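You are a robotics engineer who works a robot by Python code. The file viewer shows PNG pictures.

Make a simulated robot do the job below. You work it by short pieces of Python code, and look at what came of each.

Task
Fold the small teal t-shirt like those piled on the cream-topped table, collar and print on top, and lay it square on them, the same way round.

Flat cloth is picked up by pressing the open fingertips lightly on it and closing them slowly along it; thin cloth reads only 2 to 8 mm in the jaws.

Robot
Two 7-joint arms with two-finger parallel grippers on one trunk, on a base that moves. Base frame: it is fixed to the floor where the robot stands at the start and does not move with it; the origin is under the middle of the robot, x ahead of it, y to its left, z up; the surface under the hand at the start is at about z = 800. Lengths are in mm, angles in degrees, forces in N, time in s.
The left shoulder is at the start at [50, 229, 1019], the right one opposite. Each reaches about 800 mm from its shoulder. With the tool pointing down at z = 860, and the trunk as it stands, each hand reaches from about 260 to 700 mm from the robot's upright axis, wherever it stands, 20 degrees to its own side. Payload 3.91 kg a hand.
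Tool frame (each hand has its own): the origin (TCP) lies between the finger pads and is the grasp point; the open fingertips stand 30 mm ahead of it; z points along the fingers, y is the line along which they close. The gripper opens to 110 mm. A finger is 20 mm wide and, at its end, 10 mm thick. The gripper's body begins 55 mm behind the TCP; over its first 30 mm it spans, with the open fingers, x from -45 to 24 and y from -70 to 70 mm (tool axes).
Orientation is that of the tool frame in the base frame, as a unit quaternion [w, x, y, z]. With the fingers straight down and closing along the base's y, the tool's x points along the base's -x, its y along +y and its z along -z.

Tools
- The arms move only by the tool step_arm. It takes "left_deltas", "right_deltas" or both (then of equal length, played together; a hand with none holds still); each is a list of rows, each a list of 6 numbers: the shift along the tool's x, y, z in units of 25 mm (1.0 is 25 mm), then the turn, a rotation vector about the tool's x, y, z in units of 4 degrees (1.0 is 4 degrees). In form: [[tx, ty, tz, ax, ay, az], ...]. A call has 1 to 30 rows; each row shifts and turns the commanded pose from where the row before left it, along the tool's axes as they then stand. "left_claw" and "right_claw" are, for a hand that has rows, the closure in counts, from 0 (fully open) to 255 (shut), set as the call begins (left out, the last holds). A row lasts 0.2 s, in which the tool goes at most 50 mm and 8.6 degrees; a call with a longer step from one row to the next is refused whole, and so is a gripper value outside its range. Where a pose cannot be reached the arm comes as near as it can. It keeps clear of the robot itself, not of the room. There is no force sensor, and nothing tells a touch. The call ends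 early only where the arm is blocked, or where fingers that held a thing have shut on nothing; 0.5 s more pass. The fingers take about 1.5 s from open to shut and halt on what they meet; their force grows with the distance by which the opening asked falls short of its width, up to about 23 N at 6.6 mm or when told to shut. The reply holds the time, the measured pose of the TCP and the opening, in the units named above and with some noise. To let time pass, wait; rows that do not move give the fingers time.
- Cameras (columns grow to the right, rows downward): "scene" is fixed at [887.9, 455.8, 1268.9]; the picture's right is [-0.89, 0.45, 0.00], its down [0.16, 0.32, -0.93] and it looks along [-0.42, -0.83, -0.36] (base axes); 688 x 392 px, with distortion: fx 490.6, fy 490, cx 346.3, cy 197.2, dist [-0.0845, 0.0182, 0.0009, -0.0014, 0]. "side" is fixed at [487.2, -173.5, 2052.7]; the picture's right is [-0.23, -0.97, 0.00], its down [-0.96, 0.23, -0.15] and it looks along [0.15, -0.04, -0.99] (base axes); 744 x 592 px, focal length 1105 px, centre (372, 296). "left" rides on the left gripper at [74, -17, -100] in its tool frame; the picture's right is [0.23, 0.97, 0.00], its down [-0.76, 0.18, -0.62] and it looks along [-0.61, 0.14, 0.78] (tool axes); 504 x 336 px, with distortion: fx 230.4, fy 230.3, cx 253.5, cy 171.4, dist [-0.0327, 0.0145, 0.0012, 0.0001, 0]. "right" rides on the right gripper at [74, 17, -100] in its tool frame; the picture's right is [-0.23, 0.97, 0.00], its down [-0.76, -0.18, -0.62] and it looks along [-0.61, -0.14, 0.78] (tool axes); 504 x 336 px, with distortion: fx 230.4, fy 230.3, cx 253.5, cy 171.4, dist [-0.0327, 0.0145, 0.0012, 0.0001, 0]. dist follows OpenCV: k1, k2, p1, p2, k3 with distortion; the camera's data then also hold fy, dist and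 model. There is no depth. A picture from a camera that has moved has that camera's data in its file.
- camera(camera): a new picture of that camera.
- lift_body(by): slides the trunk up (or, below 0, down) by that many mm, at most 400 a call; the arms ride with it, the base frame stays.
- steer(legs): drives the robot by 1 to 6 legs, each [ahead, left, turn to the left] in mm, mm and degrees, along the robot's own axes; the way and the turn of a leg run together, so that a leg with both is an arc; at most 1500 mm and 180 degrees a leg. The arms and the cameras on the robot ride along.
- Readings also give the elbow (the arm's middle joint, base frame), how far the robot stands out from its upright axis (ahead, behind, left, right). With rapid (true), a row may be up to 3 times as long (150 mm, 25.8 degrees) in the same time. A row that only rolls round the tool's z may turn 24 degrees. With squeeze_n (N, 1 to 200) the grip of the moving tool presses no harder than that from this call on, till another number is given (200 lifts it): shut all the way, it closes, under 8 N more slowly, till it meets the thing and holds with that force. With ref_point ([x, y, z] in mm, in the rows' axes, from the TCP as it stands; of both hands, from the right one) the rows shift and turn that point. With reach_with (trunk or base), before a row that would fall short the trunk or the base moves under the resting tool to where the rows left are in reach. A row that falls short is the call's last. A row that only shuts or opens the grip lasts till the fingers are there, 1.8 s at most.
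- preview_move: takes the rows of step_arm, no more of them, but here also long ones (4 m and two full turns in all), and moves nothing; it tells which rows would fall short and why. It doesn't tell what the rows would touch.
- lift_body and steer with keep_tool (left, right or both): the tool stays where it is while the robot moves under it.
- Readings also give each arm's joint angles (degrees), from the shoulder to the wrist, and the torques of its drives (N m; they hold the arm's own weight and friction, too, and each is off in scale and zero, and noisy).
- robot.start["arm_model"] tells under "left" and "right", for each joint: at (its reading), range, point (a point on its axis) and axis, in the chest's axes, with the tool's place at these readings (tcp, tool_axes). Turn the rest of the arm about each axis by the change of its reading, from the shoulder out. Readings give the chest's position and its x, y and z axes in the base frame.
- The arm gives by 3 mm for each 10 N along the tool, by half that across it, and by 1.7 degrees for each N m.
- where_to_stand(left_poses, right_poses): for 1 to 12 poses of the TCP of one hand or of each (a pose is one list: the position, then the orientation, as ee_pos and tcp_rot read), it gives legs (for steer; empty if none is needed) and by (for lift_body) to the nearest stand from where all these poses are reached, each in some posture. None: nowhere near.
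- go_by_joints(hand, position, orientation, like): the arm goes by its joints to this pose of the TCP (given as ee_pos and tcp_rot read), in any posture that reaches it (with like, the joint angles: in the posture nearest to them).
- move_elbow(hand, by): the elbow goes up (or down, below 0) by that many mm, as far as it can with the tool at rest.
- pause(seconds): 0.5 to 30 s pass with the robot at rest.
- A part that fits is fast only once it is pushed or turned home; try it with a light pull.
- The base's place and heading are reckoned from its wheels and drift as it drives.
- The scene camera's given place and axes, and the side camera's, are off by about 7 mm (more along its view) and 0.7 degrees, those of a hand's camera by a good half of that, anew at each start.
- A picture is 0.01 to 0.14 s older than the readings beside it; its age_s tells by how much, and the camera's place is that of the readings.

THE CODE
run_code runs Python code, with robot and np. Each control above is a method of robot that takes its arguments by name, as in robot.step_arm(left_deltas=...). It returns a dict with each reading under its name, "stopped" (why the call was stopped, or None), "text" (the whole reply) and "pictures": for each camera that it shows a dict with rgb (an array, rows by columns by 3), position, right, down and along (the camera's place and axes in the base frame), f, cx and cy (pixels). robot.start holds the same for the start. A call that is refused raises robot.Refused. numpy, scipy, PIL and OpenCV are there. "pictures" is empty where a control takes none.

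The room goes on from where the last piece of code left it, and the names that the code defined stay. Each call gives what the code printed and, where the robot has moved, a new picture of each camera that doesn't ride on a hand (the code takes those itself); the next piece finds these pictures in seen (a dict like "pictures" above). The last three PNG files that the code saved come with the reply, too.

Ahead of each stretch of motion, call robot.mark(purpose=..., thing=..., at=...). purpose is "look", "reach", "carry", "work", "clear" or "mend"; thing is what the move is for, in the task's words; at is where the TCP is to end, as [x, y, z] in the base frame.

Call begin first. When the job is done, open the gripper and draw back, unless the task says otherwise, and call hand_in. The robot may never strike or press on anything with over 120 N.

Request:
begin()

```text
The code runs in /workdir/runs/start0.
time: 0.0
left_ee_pos: [481.5, 31.3, 1057.0]
left_tcp_rot: [0.001, -0.004, 1.0, -0.002]
left_finger_gap: 110.0
left_joint angles: [126.0, 10.9, -103.6, 68.8, -55.0, 97.3, -123.5]
left_joint torques: [13.24, 2.78, 3.57, -3.14, 0.19, 0.14, -0.28]
left_elbow: [301.9, 268.0, 1196.1]
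right_ee_pos: [390.4, -276.7, 1144.0]
right_tcp_rot: [0.003, -0.003, 1.0, 0.002]
right_finger_gap: 110.0
right_joint angles: [-16.6, 140.6, 42.7, 88.3, -41.1, 102.6, -149.3]
right_joint torques: [8.15, 5.28, 4.06, -3.85, -0.05, 0.04, 0.03]
right_elbow: [135.0, -415.2, 1251.9]
trunk travel left (down, up): [-239.0, 264.0]
robot x, y, heading: [1.7, 0.9, 0.1]
stands out: [530.0, 300.0, 340.0, 490.0]
chest position: [0.0, 0.1, 1018.7]
chest axes: [[1.0, 0.0, 0.0], [0.0, 1.0, 0.0], [0.0, 0.0, 1.0]]
at 0 s; pictures: scene, side
```

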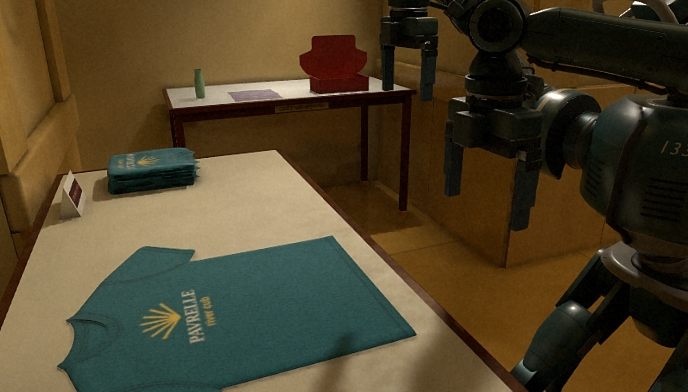

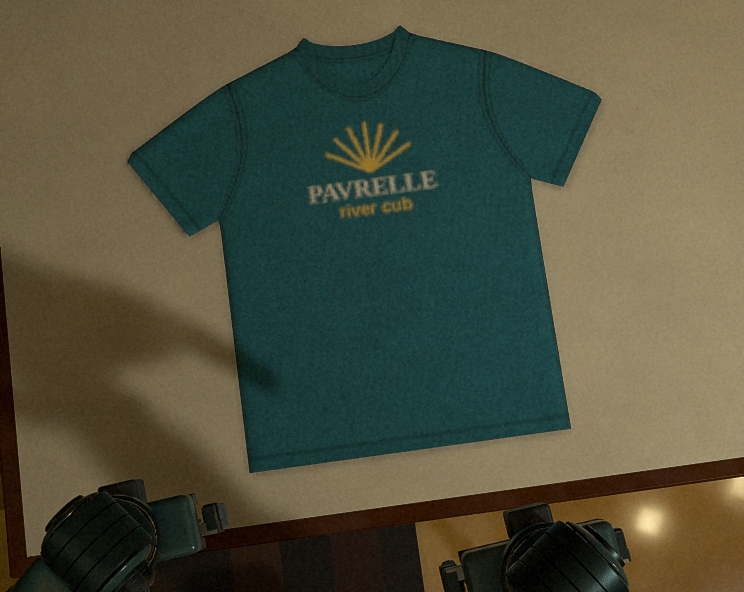

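```python
from PIL import Image
import cv2, json
S=robot.start
print(S.keys())
print(S['text'])
for k,v in S['pictures'].items():
    print(k,{a:(b if a!='rgb' else b.shape) for a,b in v.items()})
print(json.dumps(S['arm_model'],default=lambda o:np.array(o).tolist()))
def save(name,rgb,s=2,gain=1.0):
    a=np.clip(rgb.astype(float)*gain,0,255).astype(np.uint8)
    im=Image.fromarray(a); im=im.resize((int(im.width*s),int(im.height*s)),Image.BICUBIC); im.save(name)
L=robot.camera(camera='left'); R=robot.camera(camera='right')
print(L.keys()); print(L['text'])
save('l.png',L['pictures']['left']['rgb'],2,1.5)
save('r.png',R['pictures']['right']['rgb'],2,1.5)
sc=S['pictures']['scene']['rgb']
save('pile.png',sc[130:240,40:230],6,1.8)
```

```text
dict_keys(['stopped', 'text', 'time', 'left_ee_pos', 'left_tcp_rot', 'left_finger_gap', 'left_joint angles', 'left_joint torques', 'left_elbow', 'right_ee_pos', 'right_tcp_rot', 'right_finger_gap', 'right_joint angles', 'right_joint torques', 'right_elbow', 'trunk travel left (down, up)', 'robot x, y, heading', 'stands out', 'chest position', 'chest axes', 'pictures', 'arm_model'])
time: 0.0
left_ee_pos: [481.5, 31.3, 1057.0]
left_tcp_rot: [0.001, -0.004, 1.0, -0.002]
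left_finger_gap: 110.0
left_joint angles: [126.0, 10.9, -103.6, 68.8, -55.0, 97.3, -123.5]
left_joint torques: [13.24, 2.78, 3.57, -3.14, 0.19, 0.14, -0.28]
left_elbow: [301.9, 268.0, 1196.1]
right_ee_pos: [390.4, -276.7, 1144.0]
right_tcp_rot: [0.003, -0.003, 1.0, 0.002]
right_finger_gap: 110.0
right_joint angles: [-16.6, 140.6, 42.7, 88.3, -41.1, 102.6, -149.3]
right_joint torques: [8.15, 5.28, 4.06, -3.85, -0.05, 0.04, 0.03]
right_elbow: [135.0, -415.2, 1251.9]
trunk travel left (down, up): [-239.0, 264.0]
robot x, y, heading: [1.7, 0.9, 0.1]
stands out: [530.0, 300.0, 340.0, 490.0]
chest position: [0.0, 0.1, 1018.7]
chest axes: [[1.0, 0.0, 0.0], [0.0, 1.0, 0.0], [0.0, 0.0, 1.0]]
scene {'position': array([ 887.9,  455.8, 1268.9]), 'right': array([-0.8914,  0.4533,  0.    ]), 'down': array([ 0.1635,  0.3214, -0.9327]), 'along': array([-0.4228, -0.8314, -0.3606]), 'f': 490.6, 'cx': 346.3, 'cy': 197.2, 'fy': 490.0, 'dist': array([-0.0845,  0.0182,  0.0009, -0.0014,  0.    ]), 'model': 'radial', 'age_s': 0.111, 'rgb': (392, 688, 3)}
right {'position': array([ 315.6, -261.1, 1242.4]), 'right': array([0.2201, 0.9755, 0.0032]), 'down': array([ 0.7593, -0.1734,  0.6272]), 'along': array([ 0.6124, -0.1355, -0.7789]), 'f': 230.4, 'cx': 253.5, 'cy': 171.4, 'fy': 230.3, 'dist': array([-0.0327,  0.0145,  0.0012,  0.0001,  0.    ]), 'model': 'radial', 'age_s': 0.117, 'rgb': (336, 504, 3)}
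left {'position': array([ 406.4,   14.5, 1157.3]), 'right': array([-0.2358,  0.9718, -0.0065]), 'down': array([0.7582, 0.1882, 0.6243]), 'along': array([ 0.6079,  0.1423, -0.7812]), 'f': 230.4, 'cx': 253.5, 'cy': 171.4, 'fy': 230.3, 'dist': array([-0.0327,  0.0145,  0.0012,  0.0001,  0.    ]), 'model': 'radial', 'age_s': 0.116, 'rgb': (336, 504, 3)}
side {'position': array([ 487.2, -173.5, 2052.7]), 'right': array([-0.2291, -0.9734,  0.    ]), 'down': array([-0.9617,  0.2264, -0.1546]), 'along': array([ 0.1505, -0.0354, -0.988 ]), 'f': 1104.7, 'cx': 372.0, 'cy': 296.0, 'age_s': 0.113, 'rgb': (592, 744, 3)}
{"left": {"at": [126.03, 10.85, -103.61, 68.77, -54.95, 97.33, -123.51], "range": [[-66.0, 170.0], [-23.0, 147.0], [-147.0, 147.0], [2.0, 144.0], [-164.0, 164.0], [-115.0, 115.0], [-172.0, 172.0]], "point": [[50.0, 164.6, 0.0], [50.0, 229.0, 0.0], [123.9, 246.5, 53.7], [302.0, 268.3, 177.4], [367.9, 199.8, 201.5], [481.0, 32.2, 228.4], [481.1, 32.0, 173.4]], "axis": [[0.0, -1.0, 0.0], [-0.5882, 0.0, 0.8087], [-0.7943, -0.1883, -0.5776], [0.5358, 0.231, -0.8121], [-0.5545, 0.8216, -0.1321], [0.829, 0.5593, -0.001], [-0.0017, 0.0043, 1.0]], "slides": [false, false, false, false, false, false, false], "tcp": [481.4, 31.4, 38.4], "tool_axes": [[-1.0, -0.0087, -0.0016], [-0.0087, 1.0, -0.0043], [0.0017, -0.0043, -1.0]]}, "right": {"at": [-16.64, 140.56, 42.68, 88.25, -41.14, 102.64, -149.26], "range": [[-66.0, 170.0], [-23.0, 147.0], [-147.0, 147.0], [2.0, 144.0], [-164.0, 164.0], [-115.0, 115.0], [-172.0, 172.0]], "point": [[50.0, -164.6, 0.0], [50.0, -229.0, 0.0], [70.6, -288.1, 68.8], [135.1, -415.5, 233.4], [219.1, -380.1, 269.6], [389.3, -277.3, 315.4], [389.5, -277.1, 260.4]], "axis": [[0.0, -1.0, 0.0], [-0.9581, 0.0, 0.2864], [0.2212, -0.6353, 0.7399], [-0.5157, 0.5677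, 0.6416], [0.8341, 0.5039, 0.2245], [-0.5172, 0.8558, 0.0007], [0.0047, 0.0037, -1.0]], "slides": [false, false, false, false, false, false, false], "tcp": [390.2, -276.6, 125.4], "tool_axes": [[-1.0, -0.0071, -0.0047], [-0.0071, 1.0, 0.0037], [0.0047, 0.0037, -1.0]]}}
dict_keys(['stopped', 'text', 'taken', 'pictures'])
taken
at 0 s; pictures: l.png, r.png, pile.png
```

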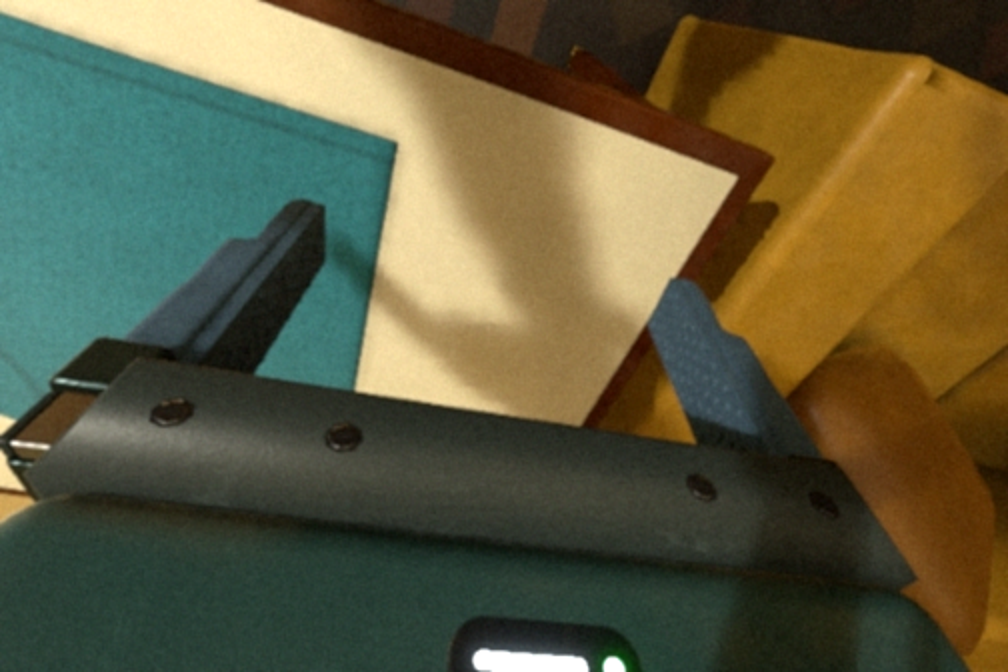

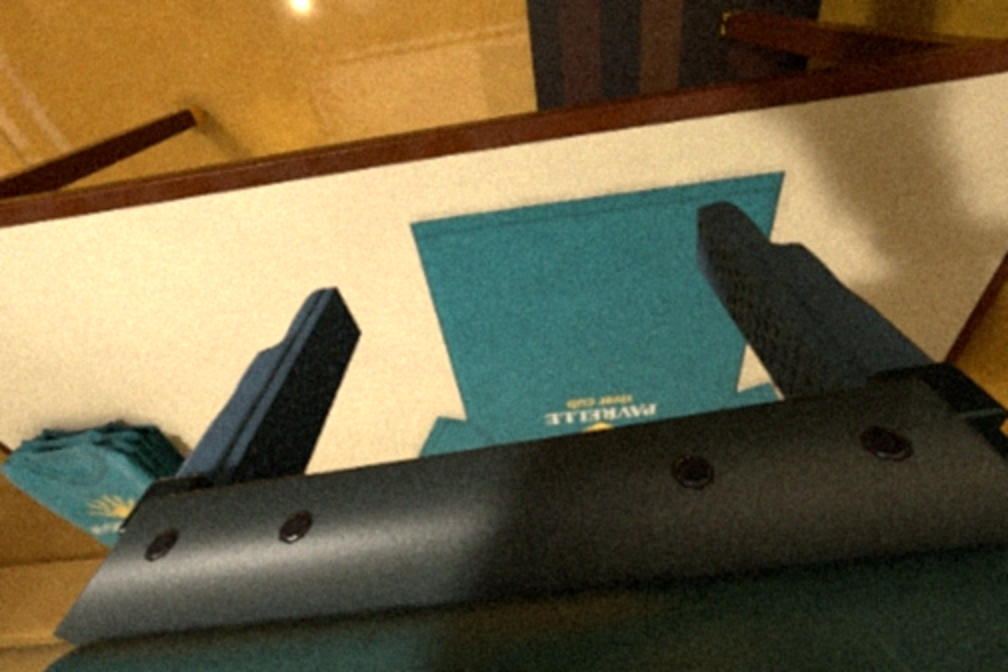

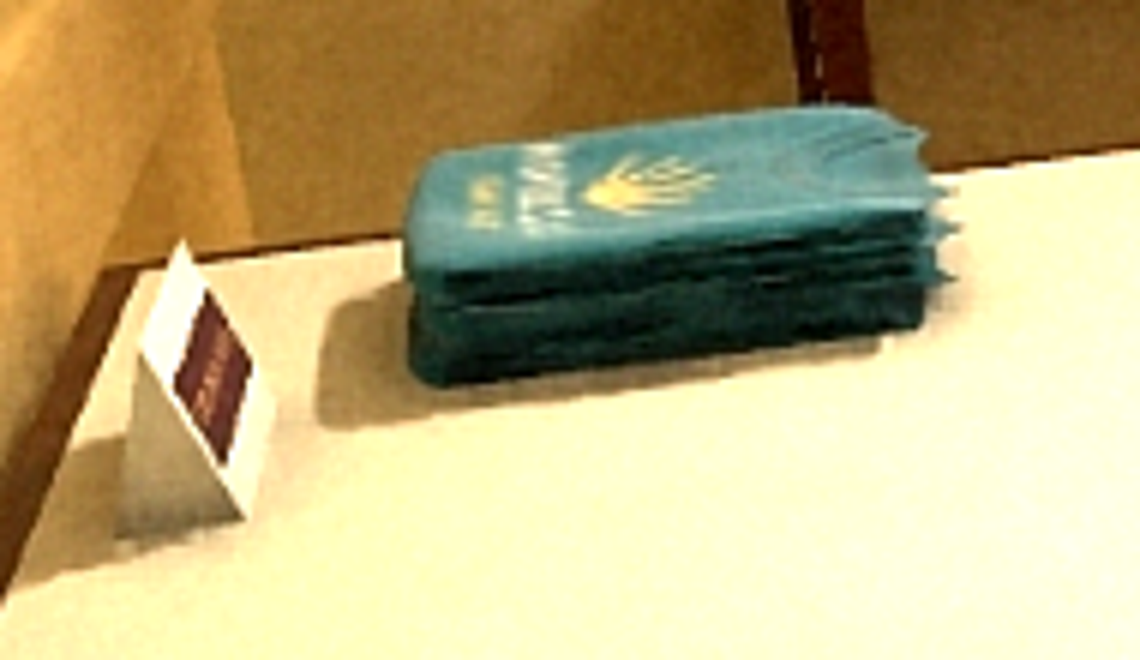

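```python
from scipy.spatial.transform import Rotation as Rot
def Kd(c):
    K=np.array([[c['f'],0,c['cx']],[0,c.get('fy',c['f']),c['cy']],[0,0,1.]])
    return K,np.array(c.get('dist',np.zeros(5)),float)
def ray(c,uv):
    K,d=Kd(c)
    p=cv2.undistortPoints(np.array(uv,float).reshape(-1,1,2),K,d).reshape(-1,2)
    M=np.array([c['right'],c['down'],c['along']])
    return np.c_[p,np.ones(len(p))]@M
def onz(c,uv,z):
    r=ray(c,uv); o=np.array(c['position'])
    return o+r*((z-o[2])/r[:,2])[:,None]
def proj(c,P):
    K,d=Kd(c); M=np.array([c['right'],c['down'],c['along']])
    Q=(np.array(P,float).reshape(-1,3)-c['position'])@M.T
    return cv2.projectPoints(Q,np.zeros(3),np.zeros(3),K,d)[0].reshape(-1,2)
def tri(obs):
    A=np.zeros((3,3));b=np.zeros(3)
    rs=[]
    for c,uv in obs:
        r=ray(c,[uv])[0]; r/=np.linalg.norm(r); Pm=np.eye(3)-np.outer(r,r)
        A+=Pm;b+=Pm@c['position']; rs.append((Pm,c['position']))
    X=np.linalg.solve(A,b)
    return X,[round(np.linalg.norm(Pm@(X-o)),1) for Pm,o in rs]
np.set_printoptions(precision=1,suppress=True)
P0=S['pictures']; cs,cd=P0['scene'],P0['side']; cl,cr=P0['left'],P0['right']
print('hemL',tri([(cs,(416,335)),(cd,(249,472)),(cl,(198,71.5)),(cr,(392,86))]))
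print('hemR',tri([(cs,(332,236)),(cd,(570,428)),(cr,(206,112))]))
print('pitR',tri([(cs,(190,261)),(cd,(531,179)),(cr,(233,210))]))
print('slvR',tri([(cs,(196,250)),(cd,(564,186)),(cr,(220,208))]))
print('colR',tri([(cs,(66,320)),(cd,(400,26))]))
print('colL',tri([(cs,(57,366)),(cd,(304,38))]))
pts={'hemL':(249,472),'hemR':(570,428),'pitL':(220,220),'pitR':(531,179),'slLlo':(190,236),'slLhi':(127,161),'slRlo':(564,186),'slRhi':(601,98),'shL':(229,83),'shR':(486,50),'colL':(304,38),'colR':(400,26),'neckfront':(357,100),'sun':(371,171),'txtL':(308,195),'txtR':(438,180),'tabc':(27,556),'tabe':(743,458)}
for k,v in pts.items(): print(k,onz(cd,[v],800)[0])
def ortho(c,x0,x1,y0,y1,z,s=1.0,gain=1.5,grid=50):
    # picture up = +x, picture right = -y
    xs=np.arange(x1,x0,-1/s); ys=np.arange(y1,y0,-1/s)
    X,Y=np.meshgrid(xs,ys,indexing='ij')
    P=np.c_[X.ravel(),Y.ravel(),np.full(X.size,z)]
    uv=proj(c,P).astype(np.float32).reshape(X.shape+(2,))
    im=cv2.remap(c['rgb'],uv[...,0],uv[...,1],cv2.INTER_CUBIC)
    im=np.clip(im*float(gain),0,255).astype(np.uint8)
    if grid:
        ov=im.copy()
        for x in np.arange(np.ceil(x0/grid)*grid,x1,grid):
            r=int((x1-x)*s); cv2.line(ov,(0,r),(im.shape[1],r),(255,255,255),1); cv2.putText(im,str(int(x)),(2,r-2),0,0.4,(255,0,0),1);cv2.putText(ov,str(int(x)),(2,r-2),0,0.4,(255,0,0),1)
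        for y in np.arange(np.ceil(y0/grid)*grid,y1,grid):
            q=int((y1-y)*s); cv2.line(ov,(q,0),(q,im.shape[0]),(255,255,255),1); cv2.putText(im,str(int(y)),(q+2,12),0,0.4,(255,0,0),1);cv2.putText(ov,str(int(y)),(q+2,12),0,0.4,(255,0,0),1)
        im=cv2.addWeighted(im,0.75,ov,0.25,0)
    return im
Image.fromarray(ortho(cd,330,1020,-650,250,800,1.2,2.0)).save('o1.png')
Image.fromarray(ortho(cs,250,1100,-1200,250,800,0.8,1.5,100)).save('o2.png')
Image.fromarray(ortho(cr,250,1100,-1200,250,800,0.8,1.0,100)).save('o3.png')
```

```text
hemL (array([515. , -40.4, 810.2]), [np.float64(2.3), np.float64(0.7), np.float64(3.3), np.float64(4.2)])
hemR (array([ 483.9, -397.2,  814.7]), [np.float64(3.9), np.float64(3.6), np.float64(3.2)])
pitR (array([ 774.1, -425.6,  812. ]), [np.float64(5.4), np.float64(7.2), np.float64(4.2)])
slvR (array([ 755.9, -458.6,  815.7]), [np.float64(5.3), np.float64(7.2), np.float64(5.6)])
colR (array([ 993.1, -326.1,  803.2]), [np.float64(6.1), np.float64(6.1)])
colL (array([1004.2, -211.3,  801.2]), [np.float64(4.9), np.float64(4.9)])
hemL [515.4 -38.6 800. ]
hemR [ 480.4 -401.   800. ]
pitL [805.3 -67.2 800. ]
pitR [ 770.  -430.7  800. ]
slLlo [794.7 -29.4 800. ]
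slLhi [899.3  24.  800. ]
slRlo [ 753.1 -466.   800. ]
slRhi [ 846.4 -535.8  800. ]
shL [ 965.1 -112.1  800. ]
shR [ 935.2 -418.2  800. ]
colL [ 999.4 -210.8  800. ]
colR [ 987.8 -325.6  800. ]
neckfront [ 910.  -254.8  800. ]
sun [ 822.2 -251.1  800. ]
txtL [ 811.  -173.1  800. ]
txtR [ 793.7 -324.7  800. ]
tabc [481.9 220.1 800. ]
tabe [ 403.6 -581.4  800. ]
at 0 s; pictures: o1.png, o2.png, o3.png
```

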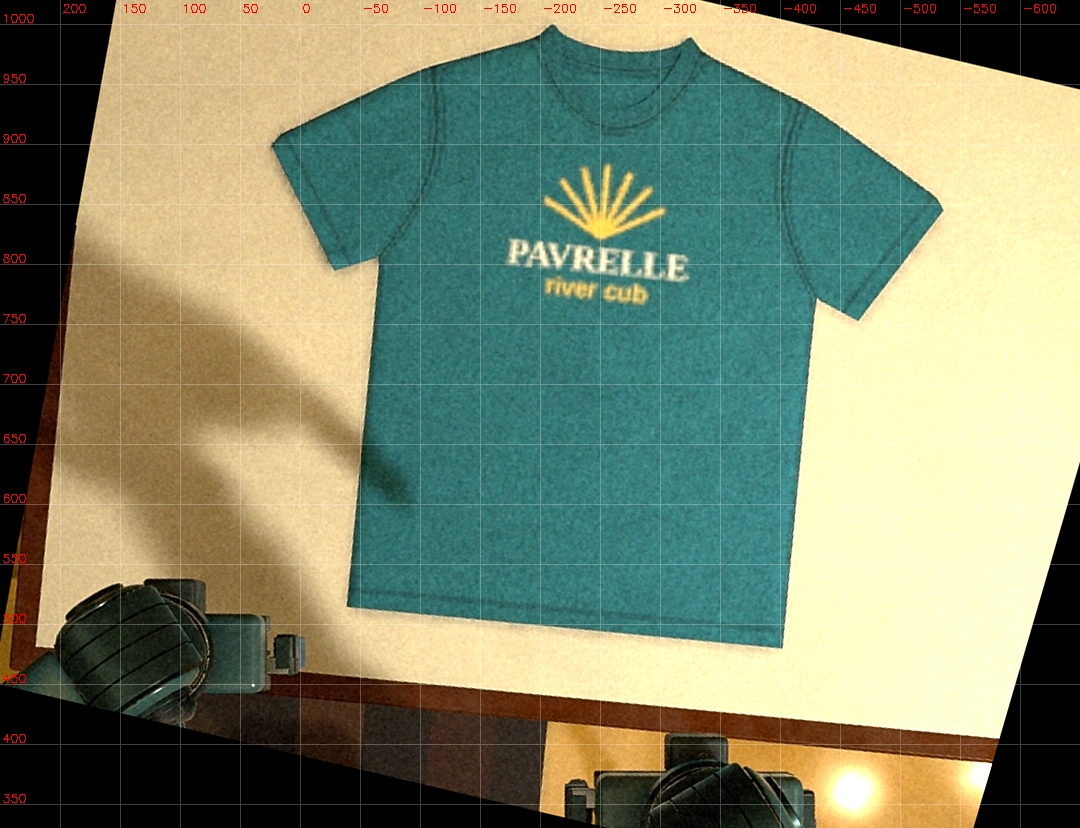

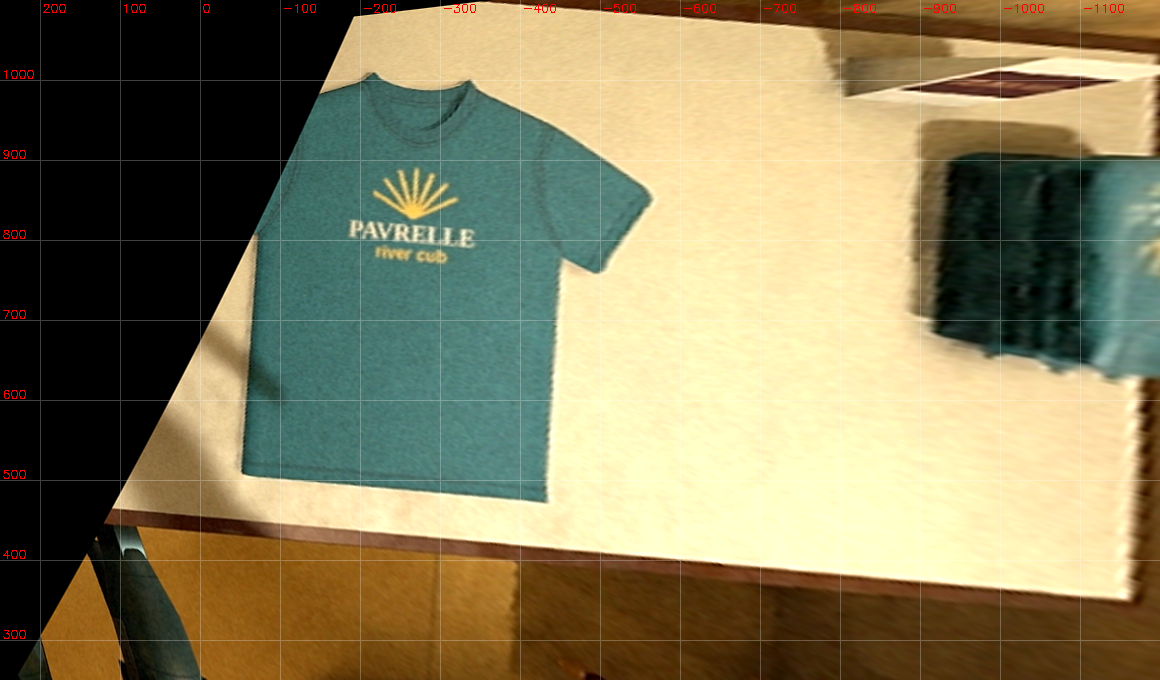

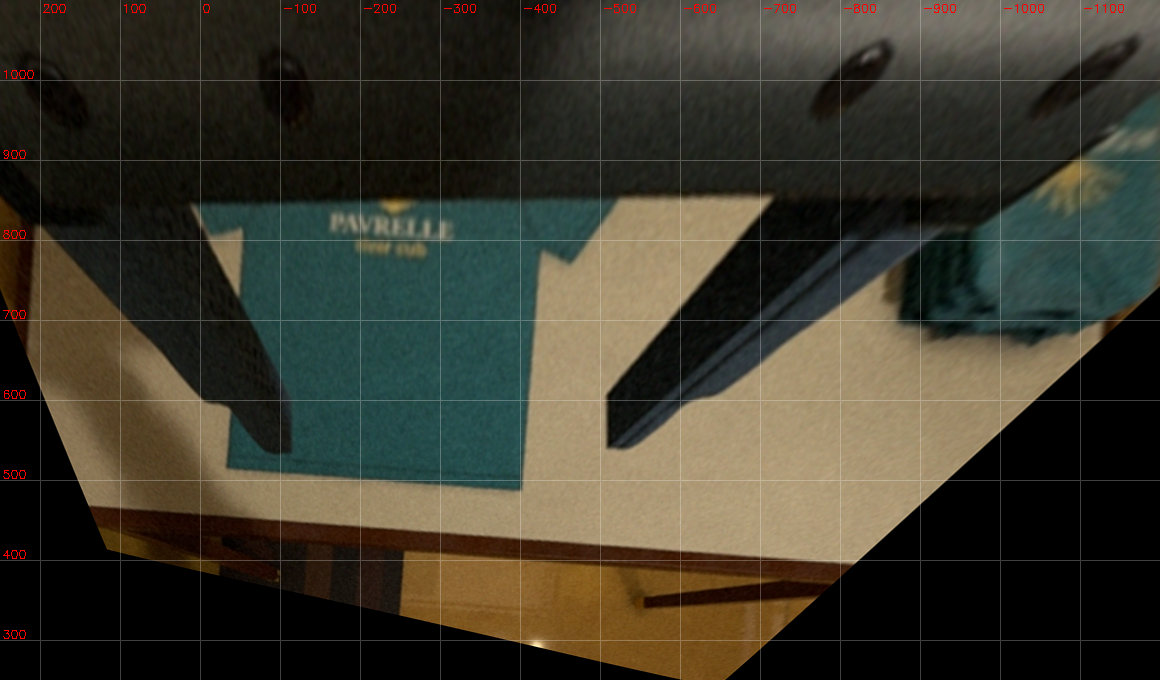

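```python
def avg(cam,n=8):
    ps=[robot.camera(camera=cam)['pictures'][cam] for i in range(n)]
    c=dict(ps[-1]); c['rgb']=np.mean([p['rgb'].astype(float) for p in ps],0).round().astype(np.uint8); return c
cs=avg('scene'); cr=avg('right'); cd=avg('side'); cl=avg('left')
def gam(a,g=0.55): return (255*(a/255.)**g).astype(np.uint8)
im=gam(cs['rgb']); s=3
im=cv2.resize(im,None,fx=s,fy=s,interpolation=cv2.INTER_CUBIC)
for x in range(0,401,100):
    for z in range(300,1101,100):
        u,v=(proj(cs,[x,0,z])[0]+0.5)*s-0.5
        cv2.circle(im,(int(u),int(v)),3,(255,0,0),-1); cv2.putText(im,f'{x},{z}',(int(u)+3,int(v)),0,0.4,(255,255,0),1)
Image.fromarray(im[:,1000:]).save('a.png')
save('b.png',gam(cr['rgb'][195:290,0:110],0.6),9)
save('c.png',gam(cs['rgb'][135:205,95:215],0.6),10)
```

```text
at 0 s; pictures: a.png, b.png, c.png
```

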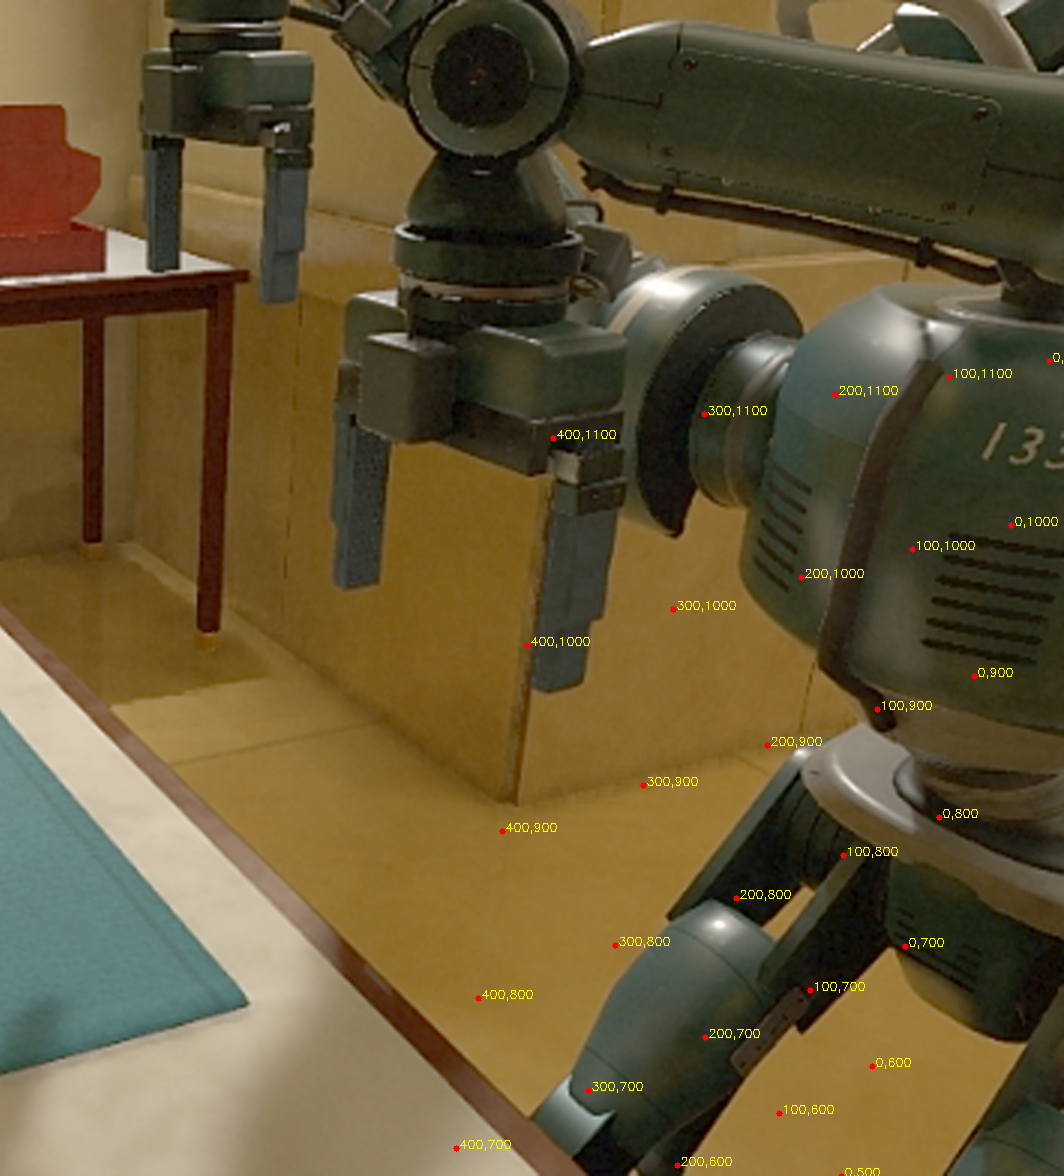

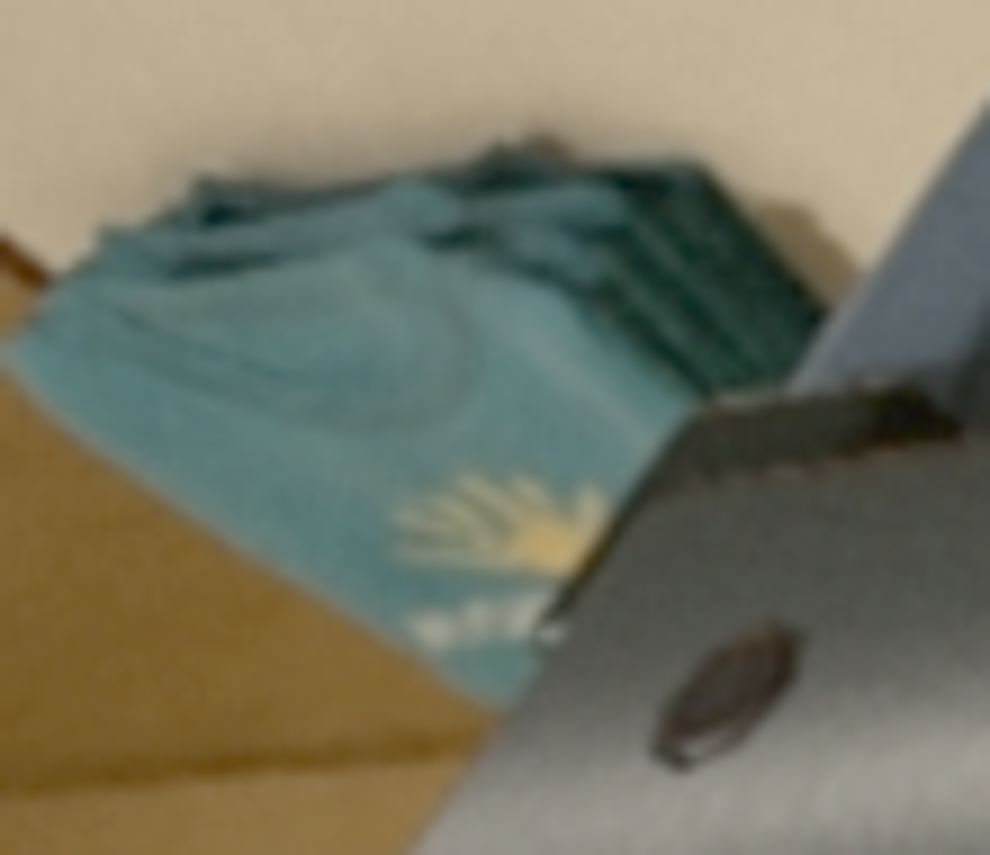

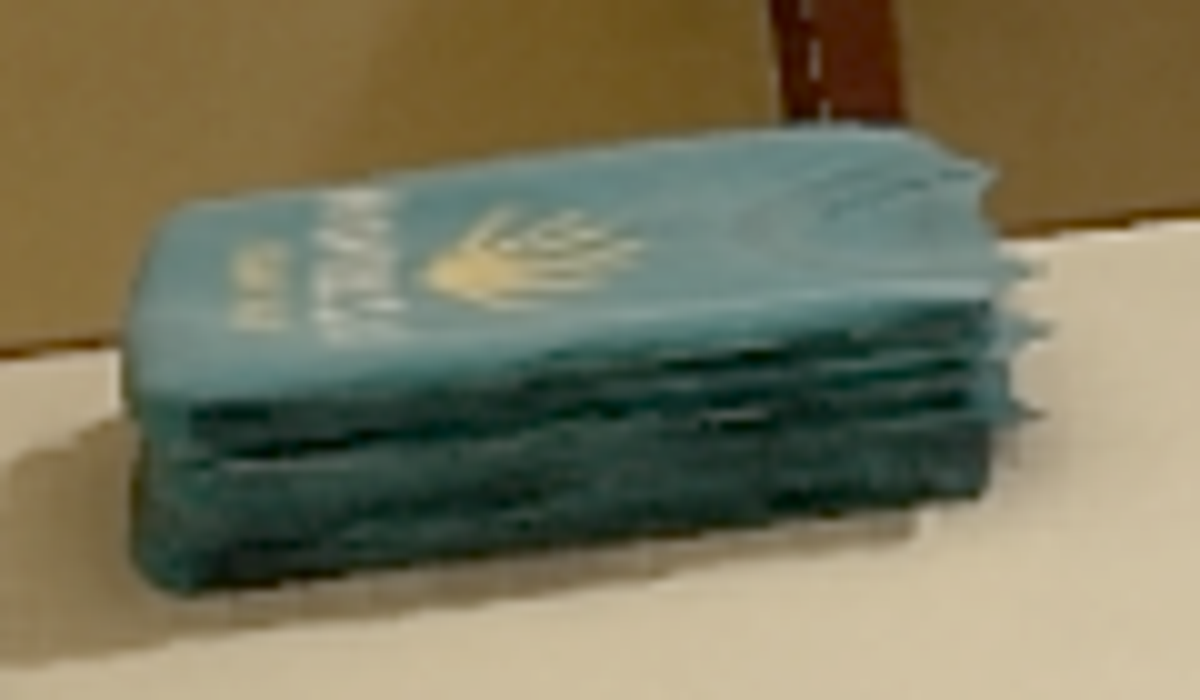

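```python
def crops(c,pl,name,r=14,s=10,g=0.6,ncol=5):
    tiles=[]
    for k,(u,v) in pl.items():
        u0,v0=int(round(u))-r,int(round(v))-r
        a=cv2.copyMakeBorder(c['rgb'],r+2,r+2,r+2,r+2,cv2.BORDER_CONSTANT)[v0+r+2:v0+3*r+3,u0+r+2:u0+3*r+3]
        t=cv2.resize(gam(a,g),None,fx=s,fy=s,interpolation=cv2.INTER_CUBIC)
        x,y=int((u-u0+.5)*s),int((v-v0+.5)*s)
        cv2.drawMarker(t,(x,y),(255,0,0),cv2.MARKER_CROSS,12,1)
        cv2.putText(t,f'{k} {u:.1f},{v:.1f}',(3,14),0,0.5,(255,255,255),1)
        t[-1]=0;t[:,-1]=0
        tiles.append(t)
    while len(tiles)%ncol: tiles.append(tiles[0]*0)
    Image.fromarray(np.vstack([np.hstack(tiles[i:i+ncol]) for i in range(0,len(tiles),ncol)])).save(name)
pd={k:pts[k] for k in ['hemL','hemR','pitL','pitR','slLlo','slLhi','slRlo','slRhi','colL','colR','sun','tabc']}
crops(cd,pd,'a.png',ncol=4)
ps={'hemL':(416,335),'hemR':(332,236),'pitR':(190,261),'slRlo':(196,250),'slRhi':(143,246),'colR':(66,320),'colL':(57,366),'sun':(179,318),'tabR':(276,150),'fLo':(519,229),'fLi':(452,195),'fRo':(388,90),'fRi':(426,100)}
crops(cs,ps,'b.png',ncol=5,s=8)
pr={'hemL':(392,86),'hemR':(206,112),'pitR':(233,210),'slRlo':(220,208),'pitL':(369,195),'sun':(300,211)}
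crops(cr,pr,'c1.png',ncol=4); crops(cl,{'hemL':(198,71.5),'tabc':(369,88),'tabo':(387,79)},'c2.png',ncol=4)
Image.fromarray(np.vstack([np.array(Image.open('c1.png')),np.array(Image.open('c2.png'))])).save('c.png')
import os; os.remove('c1.png'); os.remove('c2.png')
```

```text
at 0 s; pictures: a.png, b.png, c.png
```

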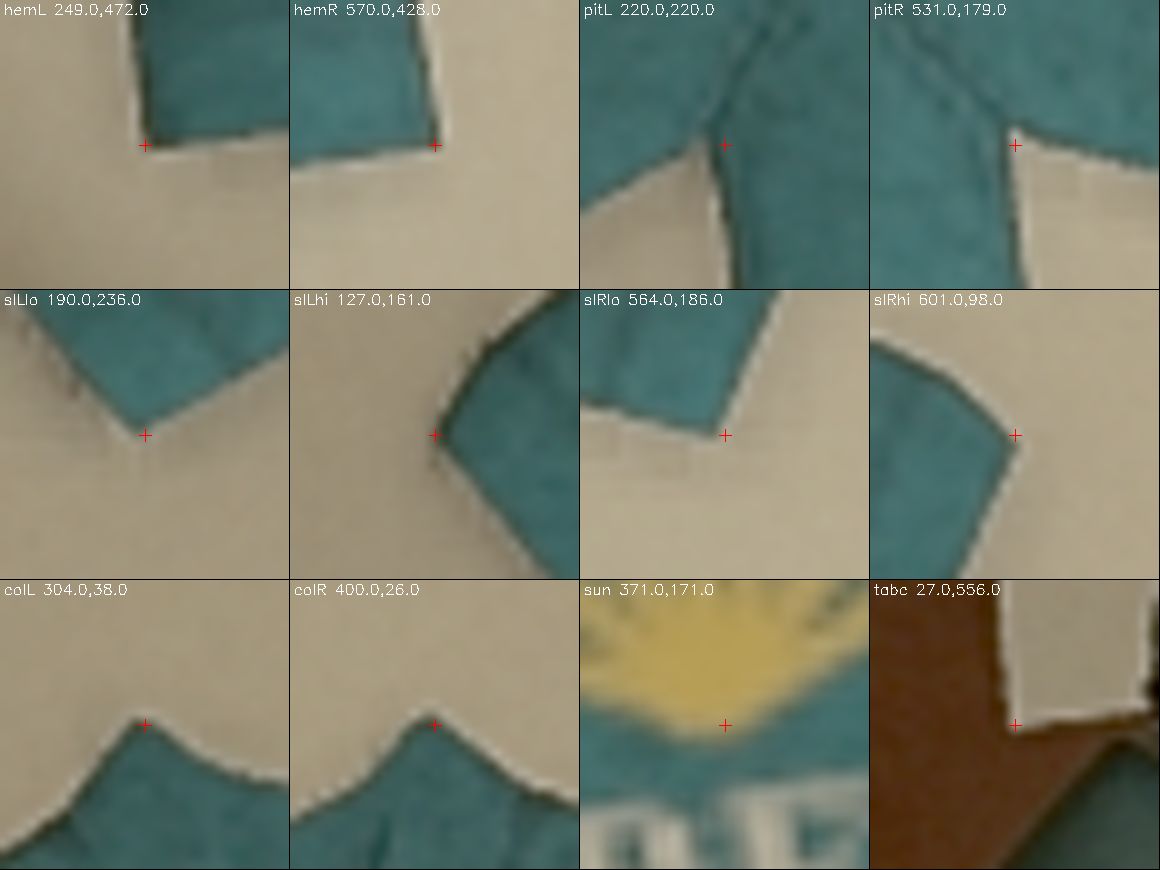

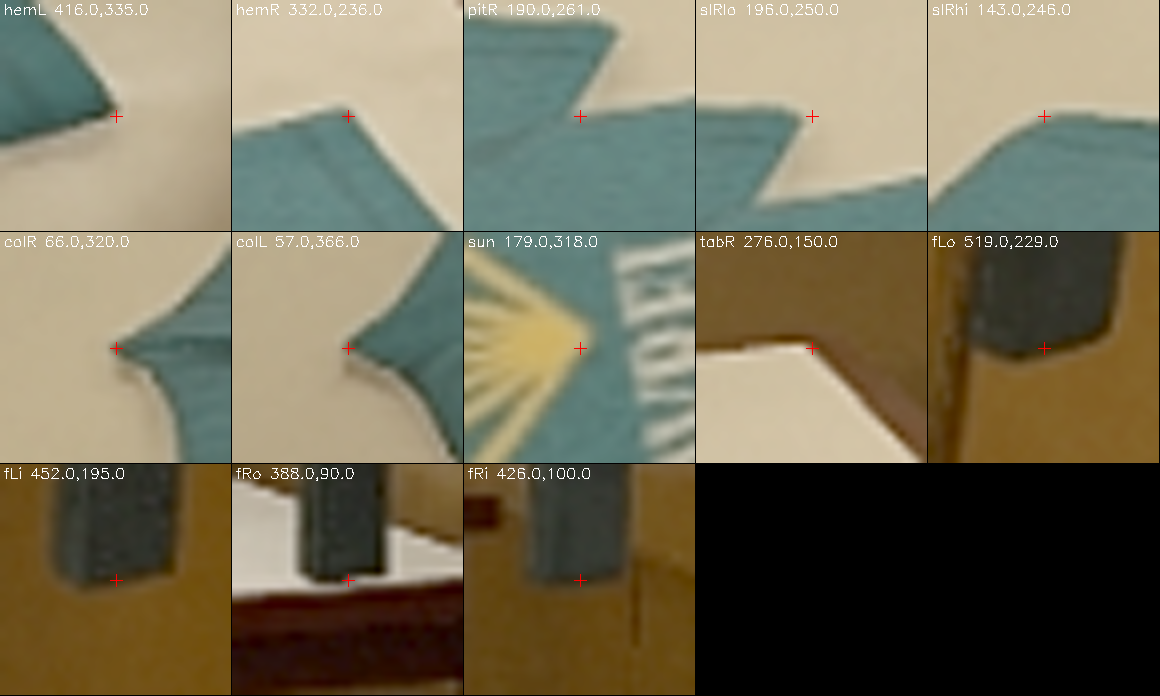

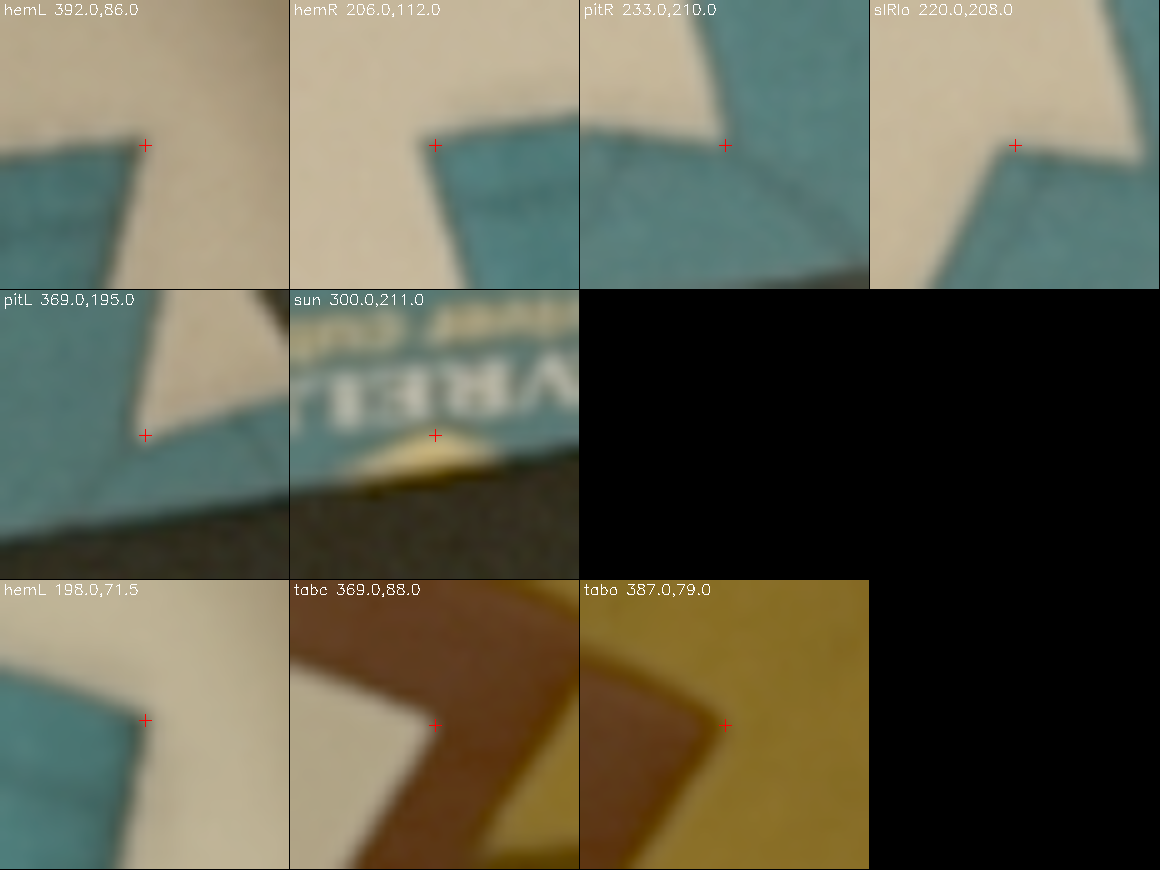

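```python
from scipy.optimize import least_squares
obs={'side':{'hemL':(249,472.4),'hemR':(570.3,428.3),'pitL':(218.4,218.8),'pitR':(530.2,176.9),'slLlo':(189.3,236),'slLhi':(127.3,161),'slRlo':(563.2,186.3),'slRhi':(601.3,99),'colL':(303.5,37.2),'colR':(399.6,24.9),'sun':(370.2,173),'tabc':(26.4,556.6)},
'scene':{'hemL':(416,334.6),'hemR':(331.6,234.8),'pitR':(188.4,261.3),'slRlo':(195.3,249.6),'colR':(65.8,320),'colL':(56.8,366),'sun':(180.6,316.2)},
'right':{'hemL':(391.7,85.2),'hemR':(204.3,111.2),'pitR':(233.2,210.2),'slRlo':(218.6,208.3),'pitL':(368,196),'sun':(300,210)},
'left':{'hemL':(198.3,70.9),'tabc':(369.4,87.3)}}
cams0={'side':cd,'scene':cs,'right':cr,'left':cl}
def adj(c,p):
    c=dict(c); Rm=Rot.from_rotvec(np.radians(p[3:6])).as_matrix()
    M=np.array([c['right'],c['down'],c['along']]); U,_,Vt=np.linalg.svd(M); M=U@Vt
    c['position']=np.array(c['position'])+p[:3]
    for k,m in zip(('right','down','along'),M): c[k]=Rm@m
    return c
def qR(q): return Rot.from_quat([q[1],q[2],q[3],q[0]])
def tip(r,h,s): return np.array(r[h+'_ee_pos'])+qR(r[h+'_tcp_rot']).apply([0,s*(r[h+'_finger_gap']/2+5),30])
fobs=[('scene',tip(S,'left',1),(518.7,228.3)),('scene',tip(S,'left',-1),(451.6,194.7)),('scene',tip(S,'right',-1),(387.3,89.6)),('scene',tip(S,'right',1),(425.5,100))]
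for c,P,uv in fobs: print(proj(cs,P),uv)
names=list(obs['side']); cn=list(cams0)
x0=np.r_[np.zeros(24),805,np.concatenate([onz(cd,[obs['side'][n]],805)[0,:2] for n in names])]
def res(x):
    r=[]; C={n:adj(cams0[n],x[6*i:6*i+6]) for i,n in enumerate(cn)}
    for i,n in enumerate(cn):
        sp,sa=(5,0.45) if n in('side','scene') else (3.5,0.35)
        r+=list(x[6*i:6*i+3]/sp)+list(x[6*i+3:6*i+6]/sa)
        for k,uv in obs[n].items():
            j=names.index(k); P=[x[25+2*j],x[26+2*j],x[24]-(4 if k=='tabc' else 0)]
            r+=list((proj(C[n],P)[0]-uv)/0.5)
    for c,P,uv in fobs: r+=list((proj(C[c],P)[0]-uv)/1.8)
    return np.array(r)
o=least_squares(res,x0); x=o.x
cov=np.linalg.inv(o.jac.T@o.jac)
print('cost',o.cost,'cloth z',x[24],np.sqrt(cov[24,24]))
np.set_printoptions(precision=2)
CAL={n:x[6*i:6*i+6] for i,n in enumerate(cn)}; print(CAL)
PT={n:np.array([x[25+2*j],x[26+2*j]]) for j,n in enumerate(names)}; print(PT)
C={n:adj(cams0[n],CAL[n]) for n in cn}
zc=x[24]
print('table',onz(C['scene'],[(275.5,149.3),(279,149),(500,391),(527,391),(63,175)],zc-4), onz(C['left'],[(386.5,78.7)],zc-4),onz(C['side'],[(743,458),(743,474)],zc-4))
# pile points
def zs(u,v): return (95+u/10-0.45,135+v/10-0.45)
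def zr(u,v): return (u/9-0.45,195+v/9-0.45)
print('pile sun tip',tri([(C['scene'],zs(415,275)),(C['right'],zr(578,578))]))
print('pile neck front',tri([(C['scene'],zs(735,228)),(C['right'],zr(430,425))]))
print('pile near bottom corner',tri([(C['scene'],zs(985,495)),(C['right'],zr(703,163))]))
Image.fromarray(ortho(C['scene'],600,1050,-1150,-700,870,2.0,1.6,50)).save('a.png')
Image.fromarray(ortho(C['right'],600,1050,-1150,-700,870,2.0,1.3,50)).save('b.png')
```

```text
[[516.4 233.5]] (518.7, 228.3)
[[451.2 199.6]] (451.6, 194.7)
[[390.5  96.4]] (387.3, 89.6)
[[428.3 106.8]] (425.5, 100)
cost 20.27160306147248 cloth z 803.2816476440545 2.2847237158347666
{'side': array([-0.92,  0.88,  4.58, -0.08, -0.18,  0.55]), 'scene': array([-5.48, -7.16, -0.22,  0.62, -0.62, -0.18]), 'right': array([ 3.87, -2.65, -2.78,  0.19,  0.31, -0.61]), 'left': array([-0.34,  3.59,  0.88,  0.34,  0.02, -0.19])}
{'hemL': array([516.77, -39.08]), 'hemR': array([ 484.74, -402.34]), 'pitL': array([809.7 , -63.28]), 'pitR': array([ 778.87, -428.8 ]), 'slLlo': array([796.95, -26.29]), 'slLhi': array([901.04,  27.16]), 'slRlo': array([ 759.15, -464.33]), 'slRhi': array([ 852.42, -534.11]), 'colL': array([1004.97, -206.26]), 'colR': array([ 994.93, -321.71]), 'sun': array([ 824.53, -247.59]), 'tabc': array([480.45, 221.35])}
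table [[  367.88 -1086.72   799.28]
 [  356.14 -1084.45   799.28]
 [  484.45   106.92   799.28]
 [  453.4    124.24   799.28]
 [ 1022.08 -1142.57   799.28]] [[462.08 239.63 799.28]] [[ 410.08 -584.92  799.28]
 [ 392.92 -580.09  799.28]]
pile sun tip (array([ 817.84, -986.92,  852.53]), [np.float64(0.7), np.float64(0.7)])
pile neck front (array([ 730.37, -966.29,  856.07]), [np.float64(2.2), np.float64(2.2)])
pile near bottom corner (array([ 686.34, -864.31,  802.5 ]), [np.float64(0.2), np.float64(0.2)])
at 0 s; pictures: a.png, b.png
```

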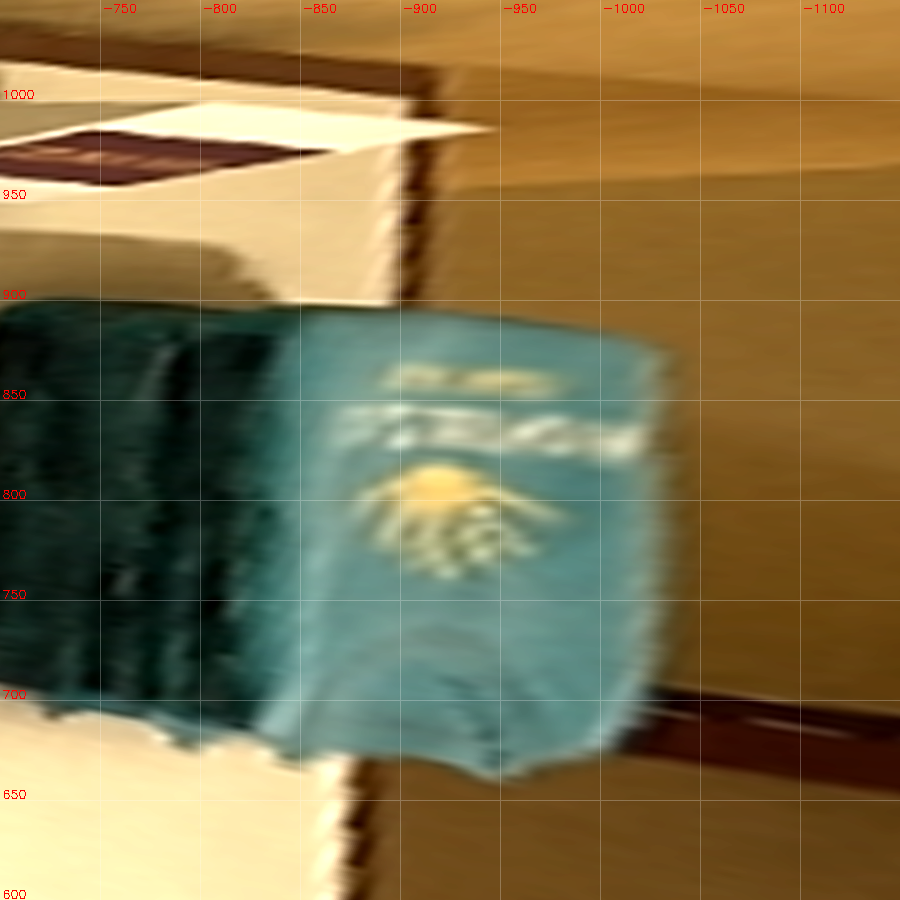

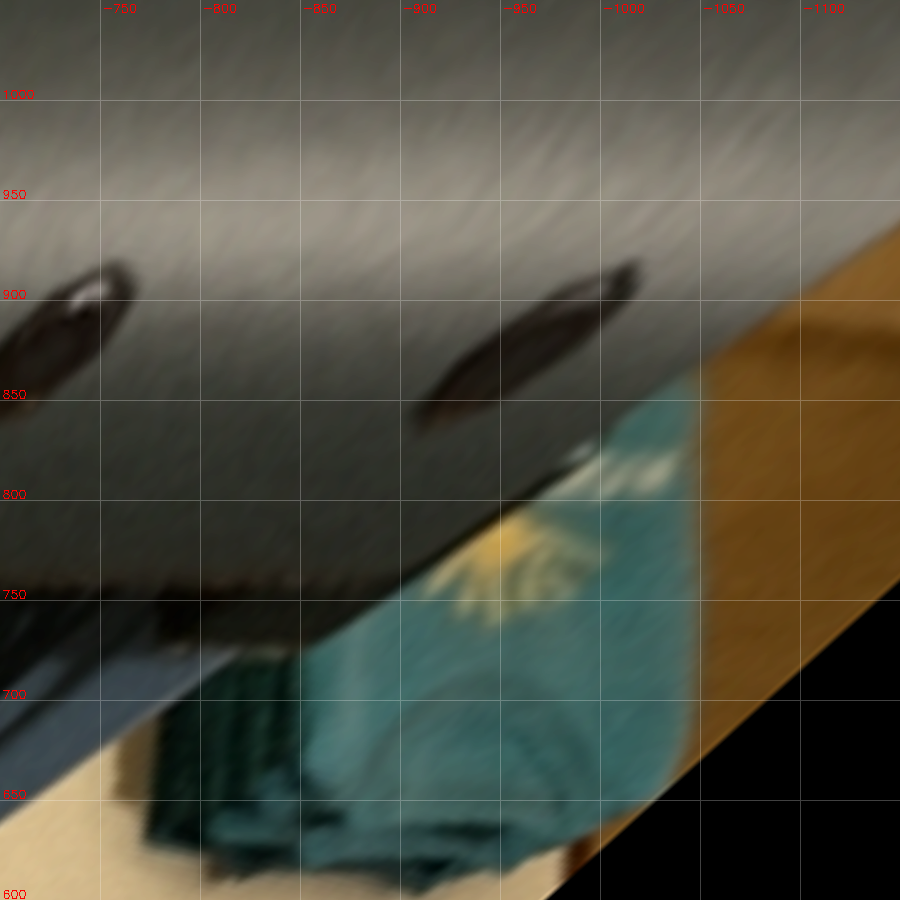

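```python
Image.fromarray(np.hstack([ortho(C['scene'],620,960,-1130,-830,854,2.0,1.6,50),ortho(C['right'],620,960,-1130,-830,854,2.0,1.3,50)])).save('a.png')
Image.fromarray(ortho(C['left'],0,900,0,900,0,1.0,1.3,100)).save('b.png')
# shirt frame
hm=(PT['hemL']+PT['hemR'])/2; cm=(PT['colL']+PT['colR'])/2
eu=(cm-hm)/np.linalg.norm(cm-hm); ev=np.array([-eu[1],eu[0]])
print('shirt angle',np.degrees(np.arctan2(eu[1],eu[0])),hm)
for k,v in PT.items(): print(k,(v-hm)@eu,(v-hm)@ev)
for k,v in {'shL':(229,83),'shR':(486,50),'neck':(357,100),'txtL':(308,195),'txtR':(438,180),'rc':(375,216)}.items():
    p=onz(C['side'],[v],zc)[0,:2]; print(k,(p-hm)@eu,(p-hm)@ev)
e=np.array([462.1,239.6])-np.array([392.9,-580.1]); print('table angle',np.degrees(np.arctan2(-e[0],e[1])))
print('sign',onz(C['scene'],[(60,219),(81,216),(86,195)],800))
```

```text
shirt angle -4.954638538701463 [ 500.75 -220.71]
hemL 0.26564859903949434 182.3348261262751
hemR -0.26564859903949434 -182.3348261262751
pitL 294.19434260818264 183.52443564729558
pitR 295.0485088496631 -183.29211769066129
slLlo 278.2952866714533 219.26953271380515
slLhi 377.3879520331004 281.5111040283579
slRlo 278.47642351517493 -220.3919651946185
slRhi 377.4145260833567 -281.8551196100858
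colL 501.08296557747985 57.94627774720991
colR 501.0527507965351 -57.946277747209976
sun 324.8911778222229 1.182835180245818
tabc -58.40233966085021 438.6535321006259
shL 456.30010142189826 152.4490302641473
shR 455.9629613424065 -155.81312102958745
neck 415.06144113215873 4.802908746690707
txtL 308.2568549498621 76.75536619762768
txtR 305.69609263962053 -76.12293841310404
rc 272.8734932329712 2.696009184964921
table angle -4.825532399248991
sign [[1017.83 -780.43  800.  ]
 [ 971.38 -775.94  800.  ]
 [ 959.07 -923.53  800.  ]]
at 0 s; pictures: a.png, b.png
```

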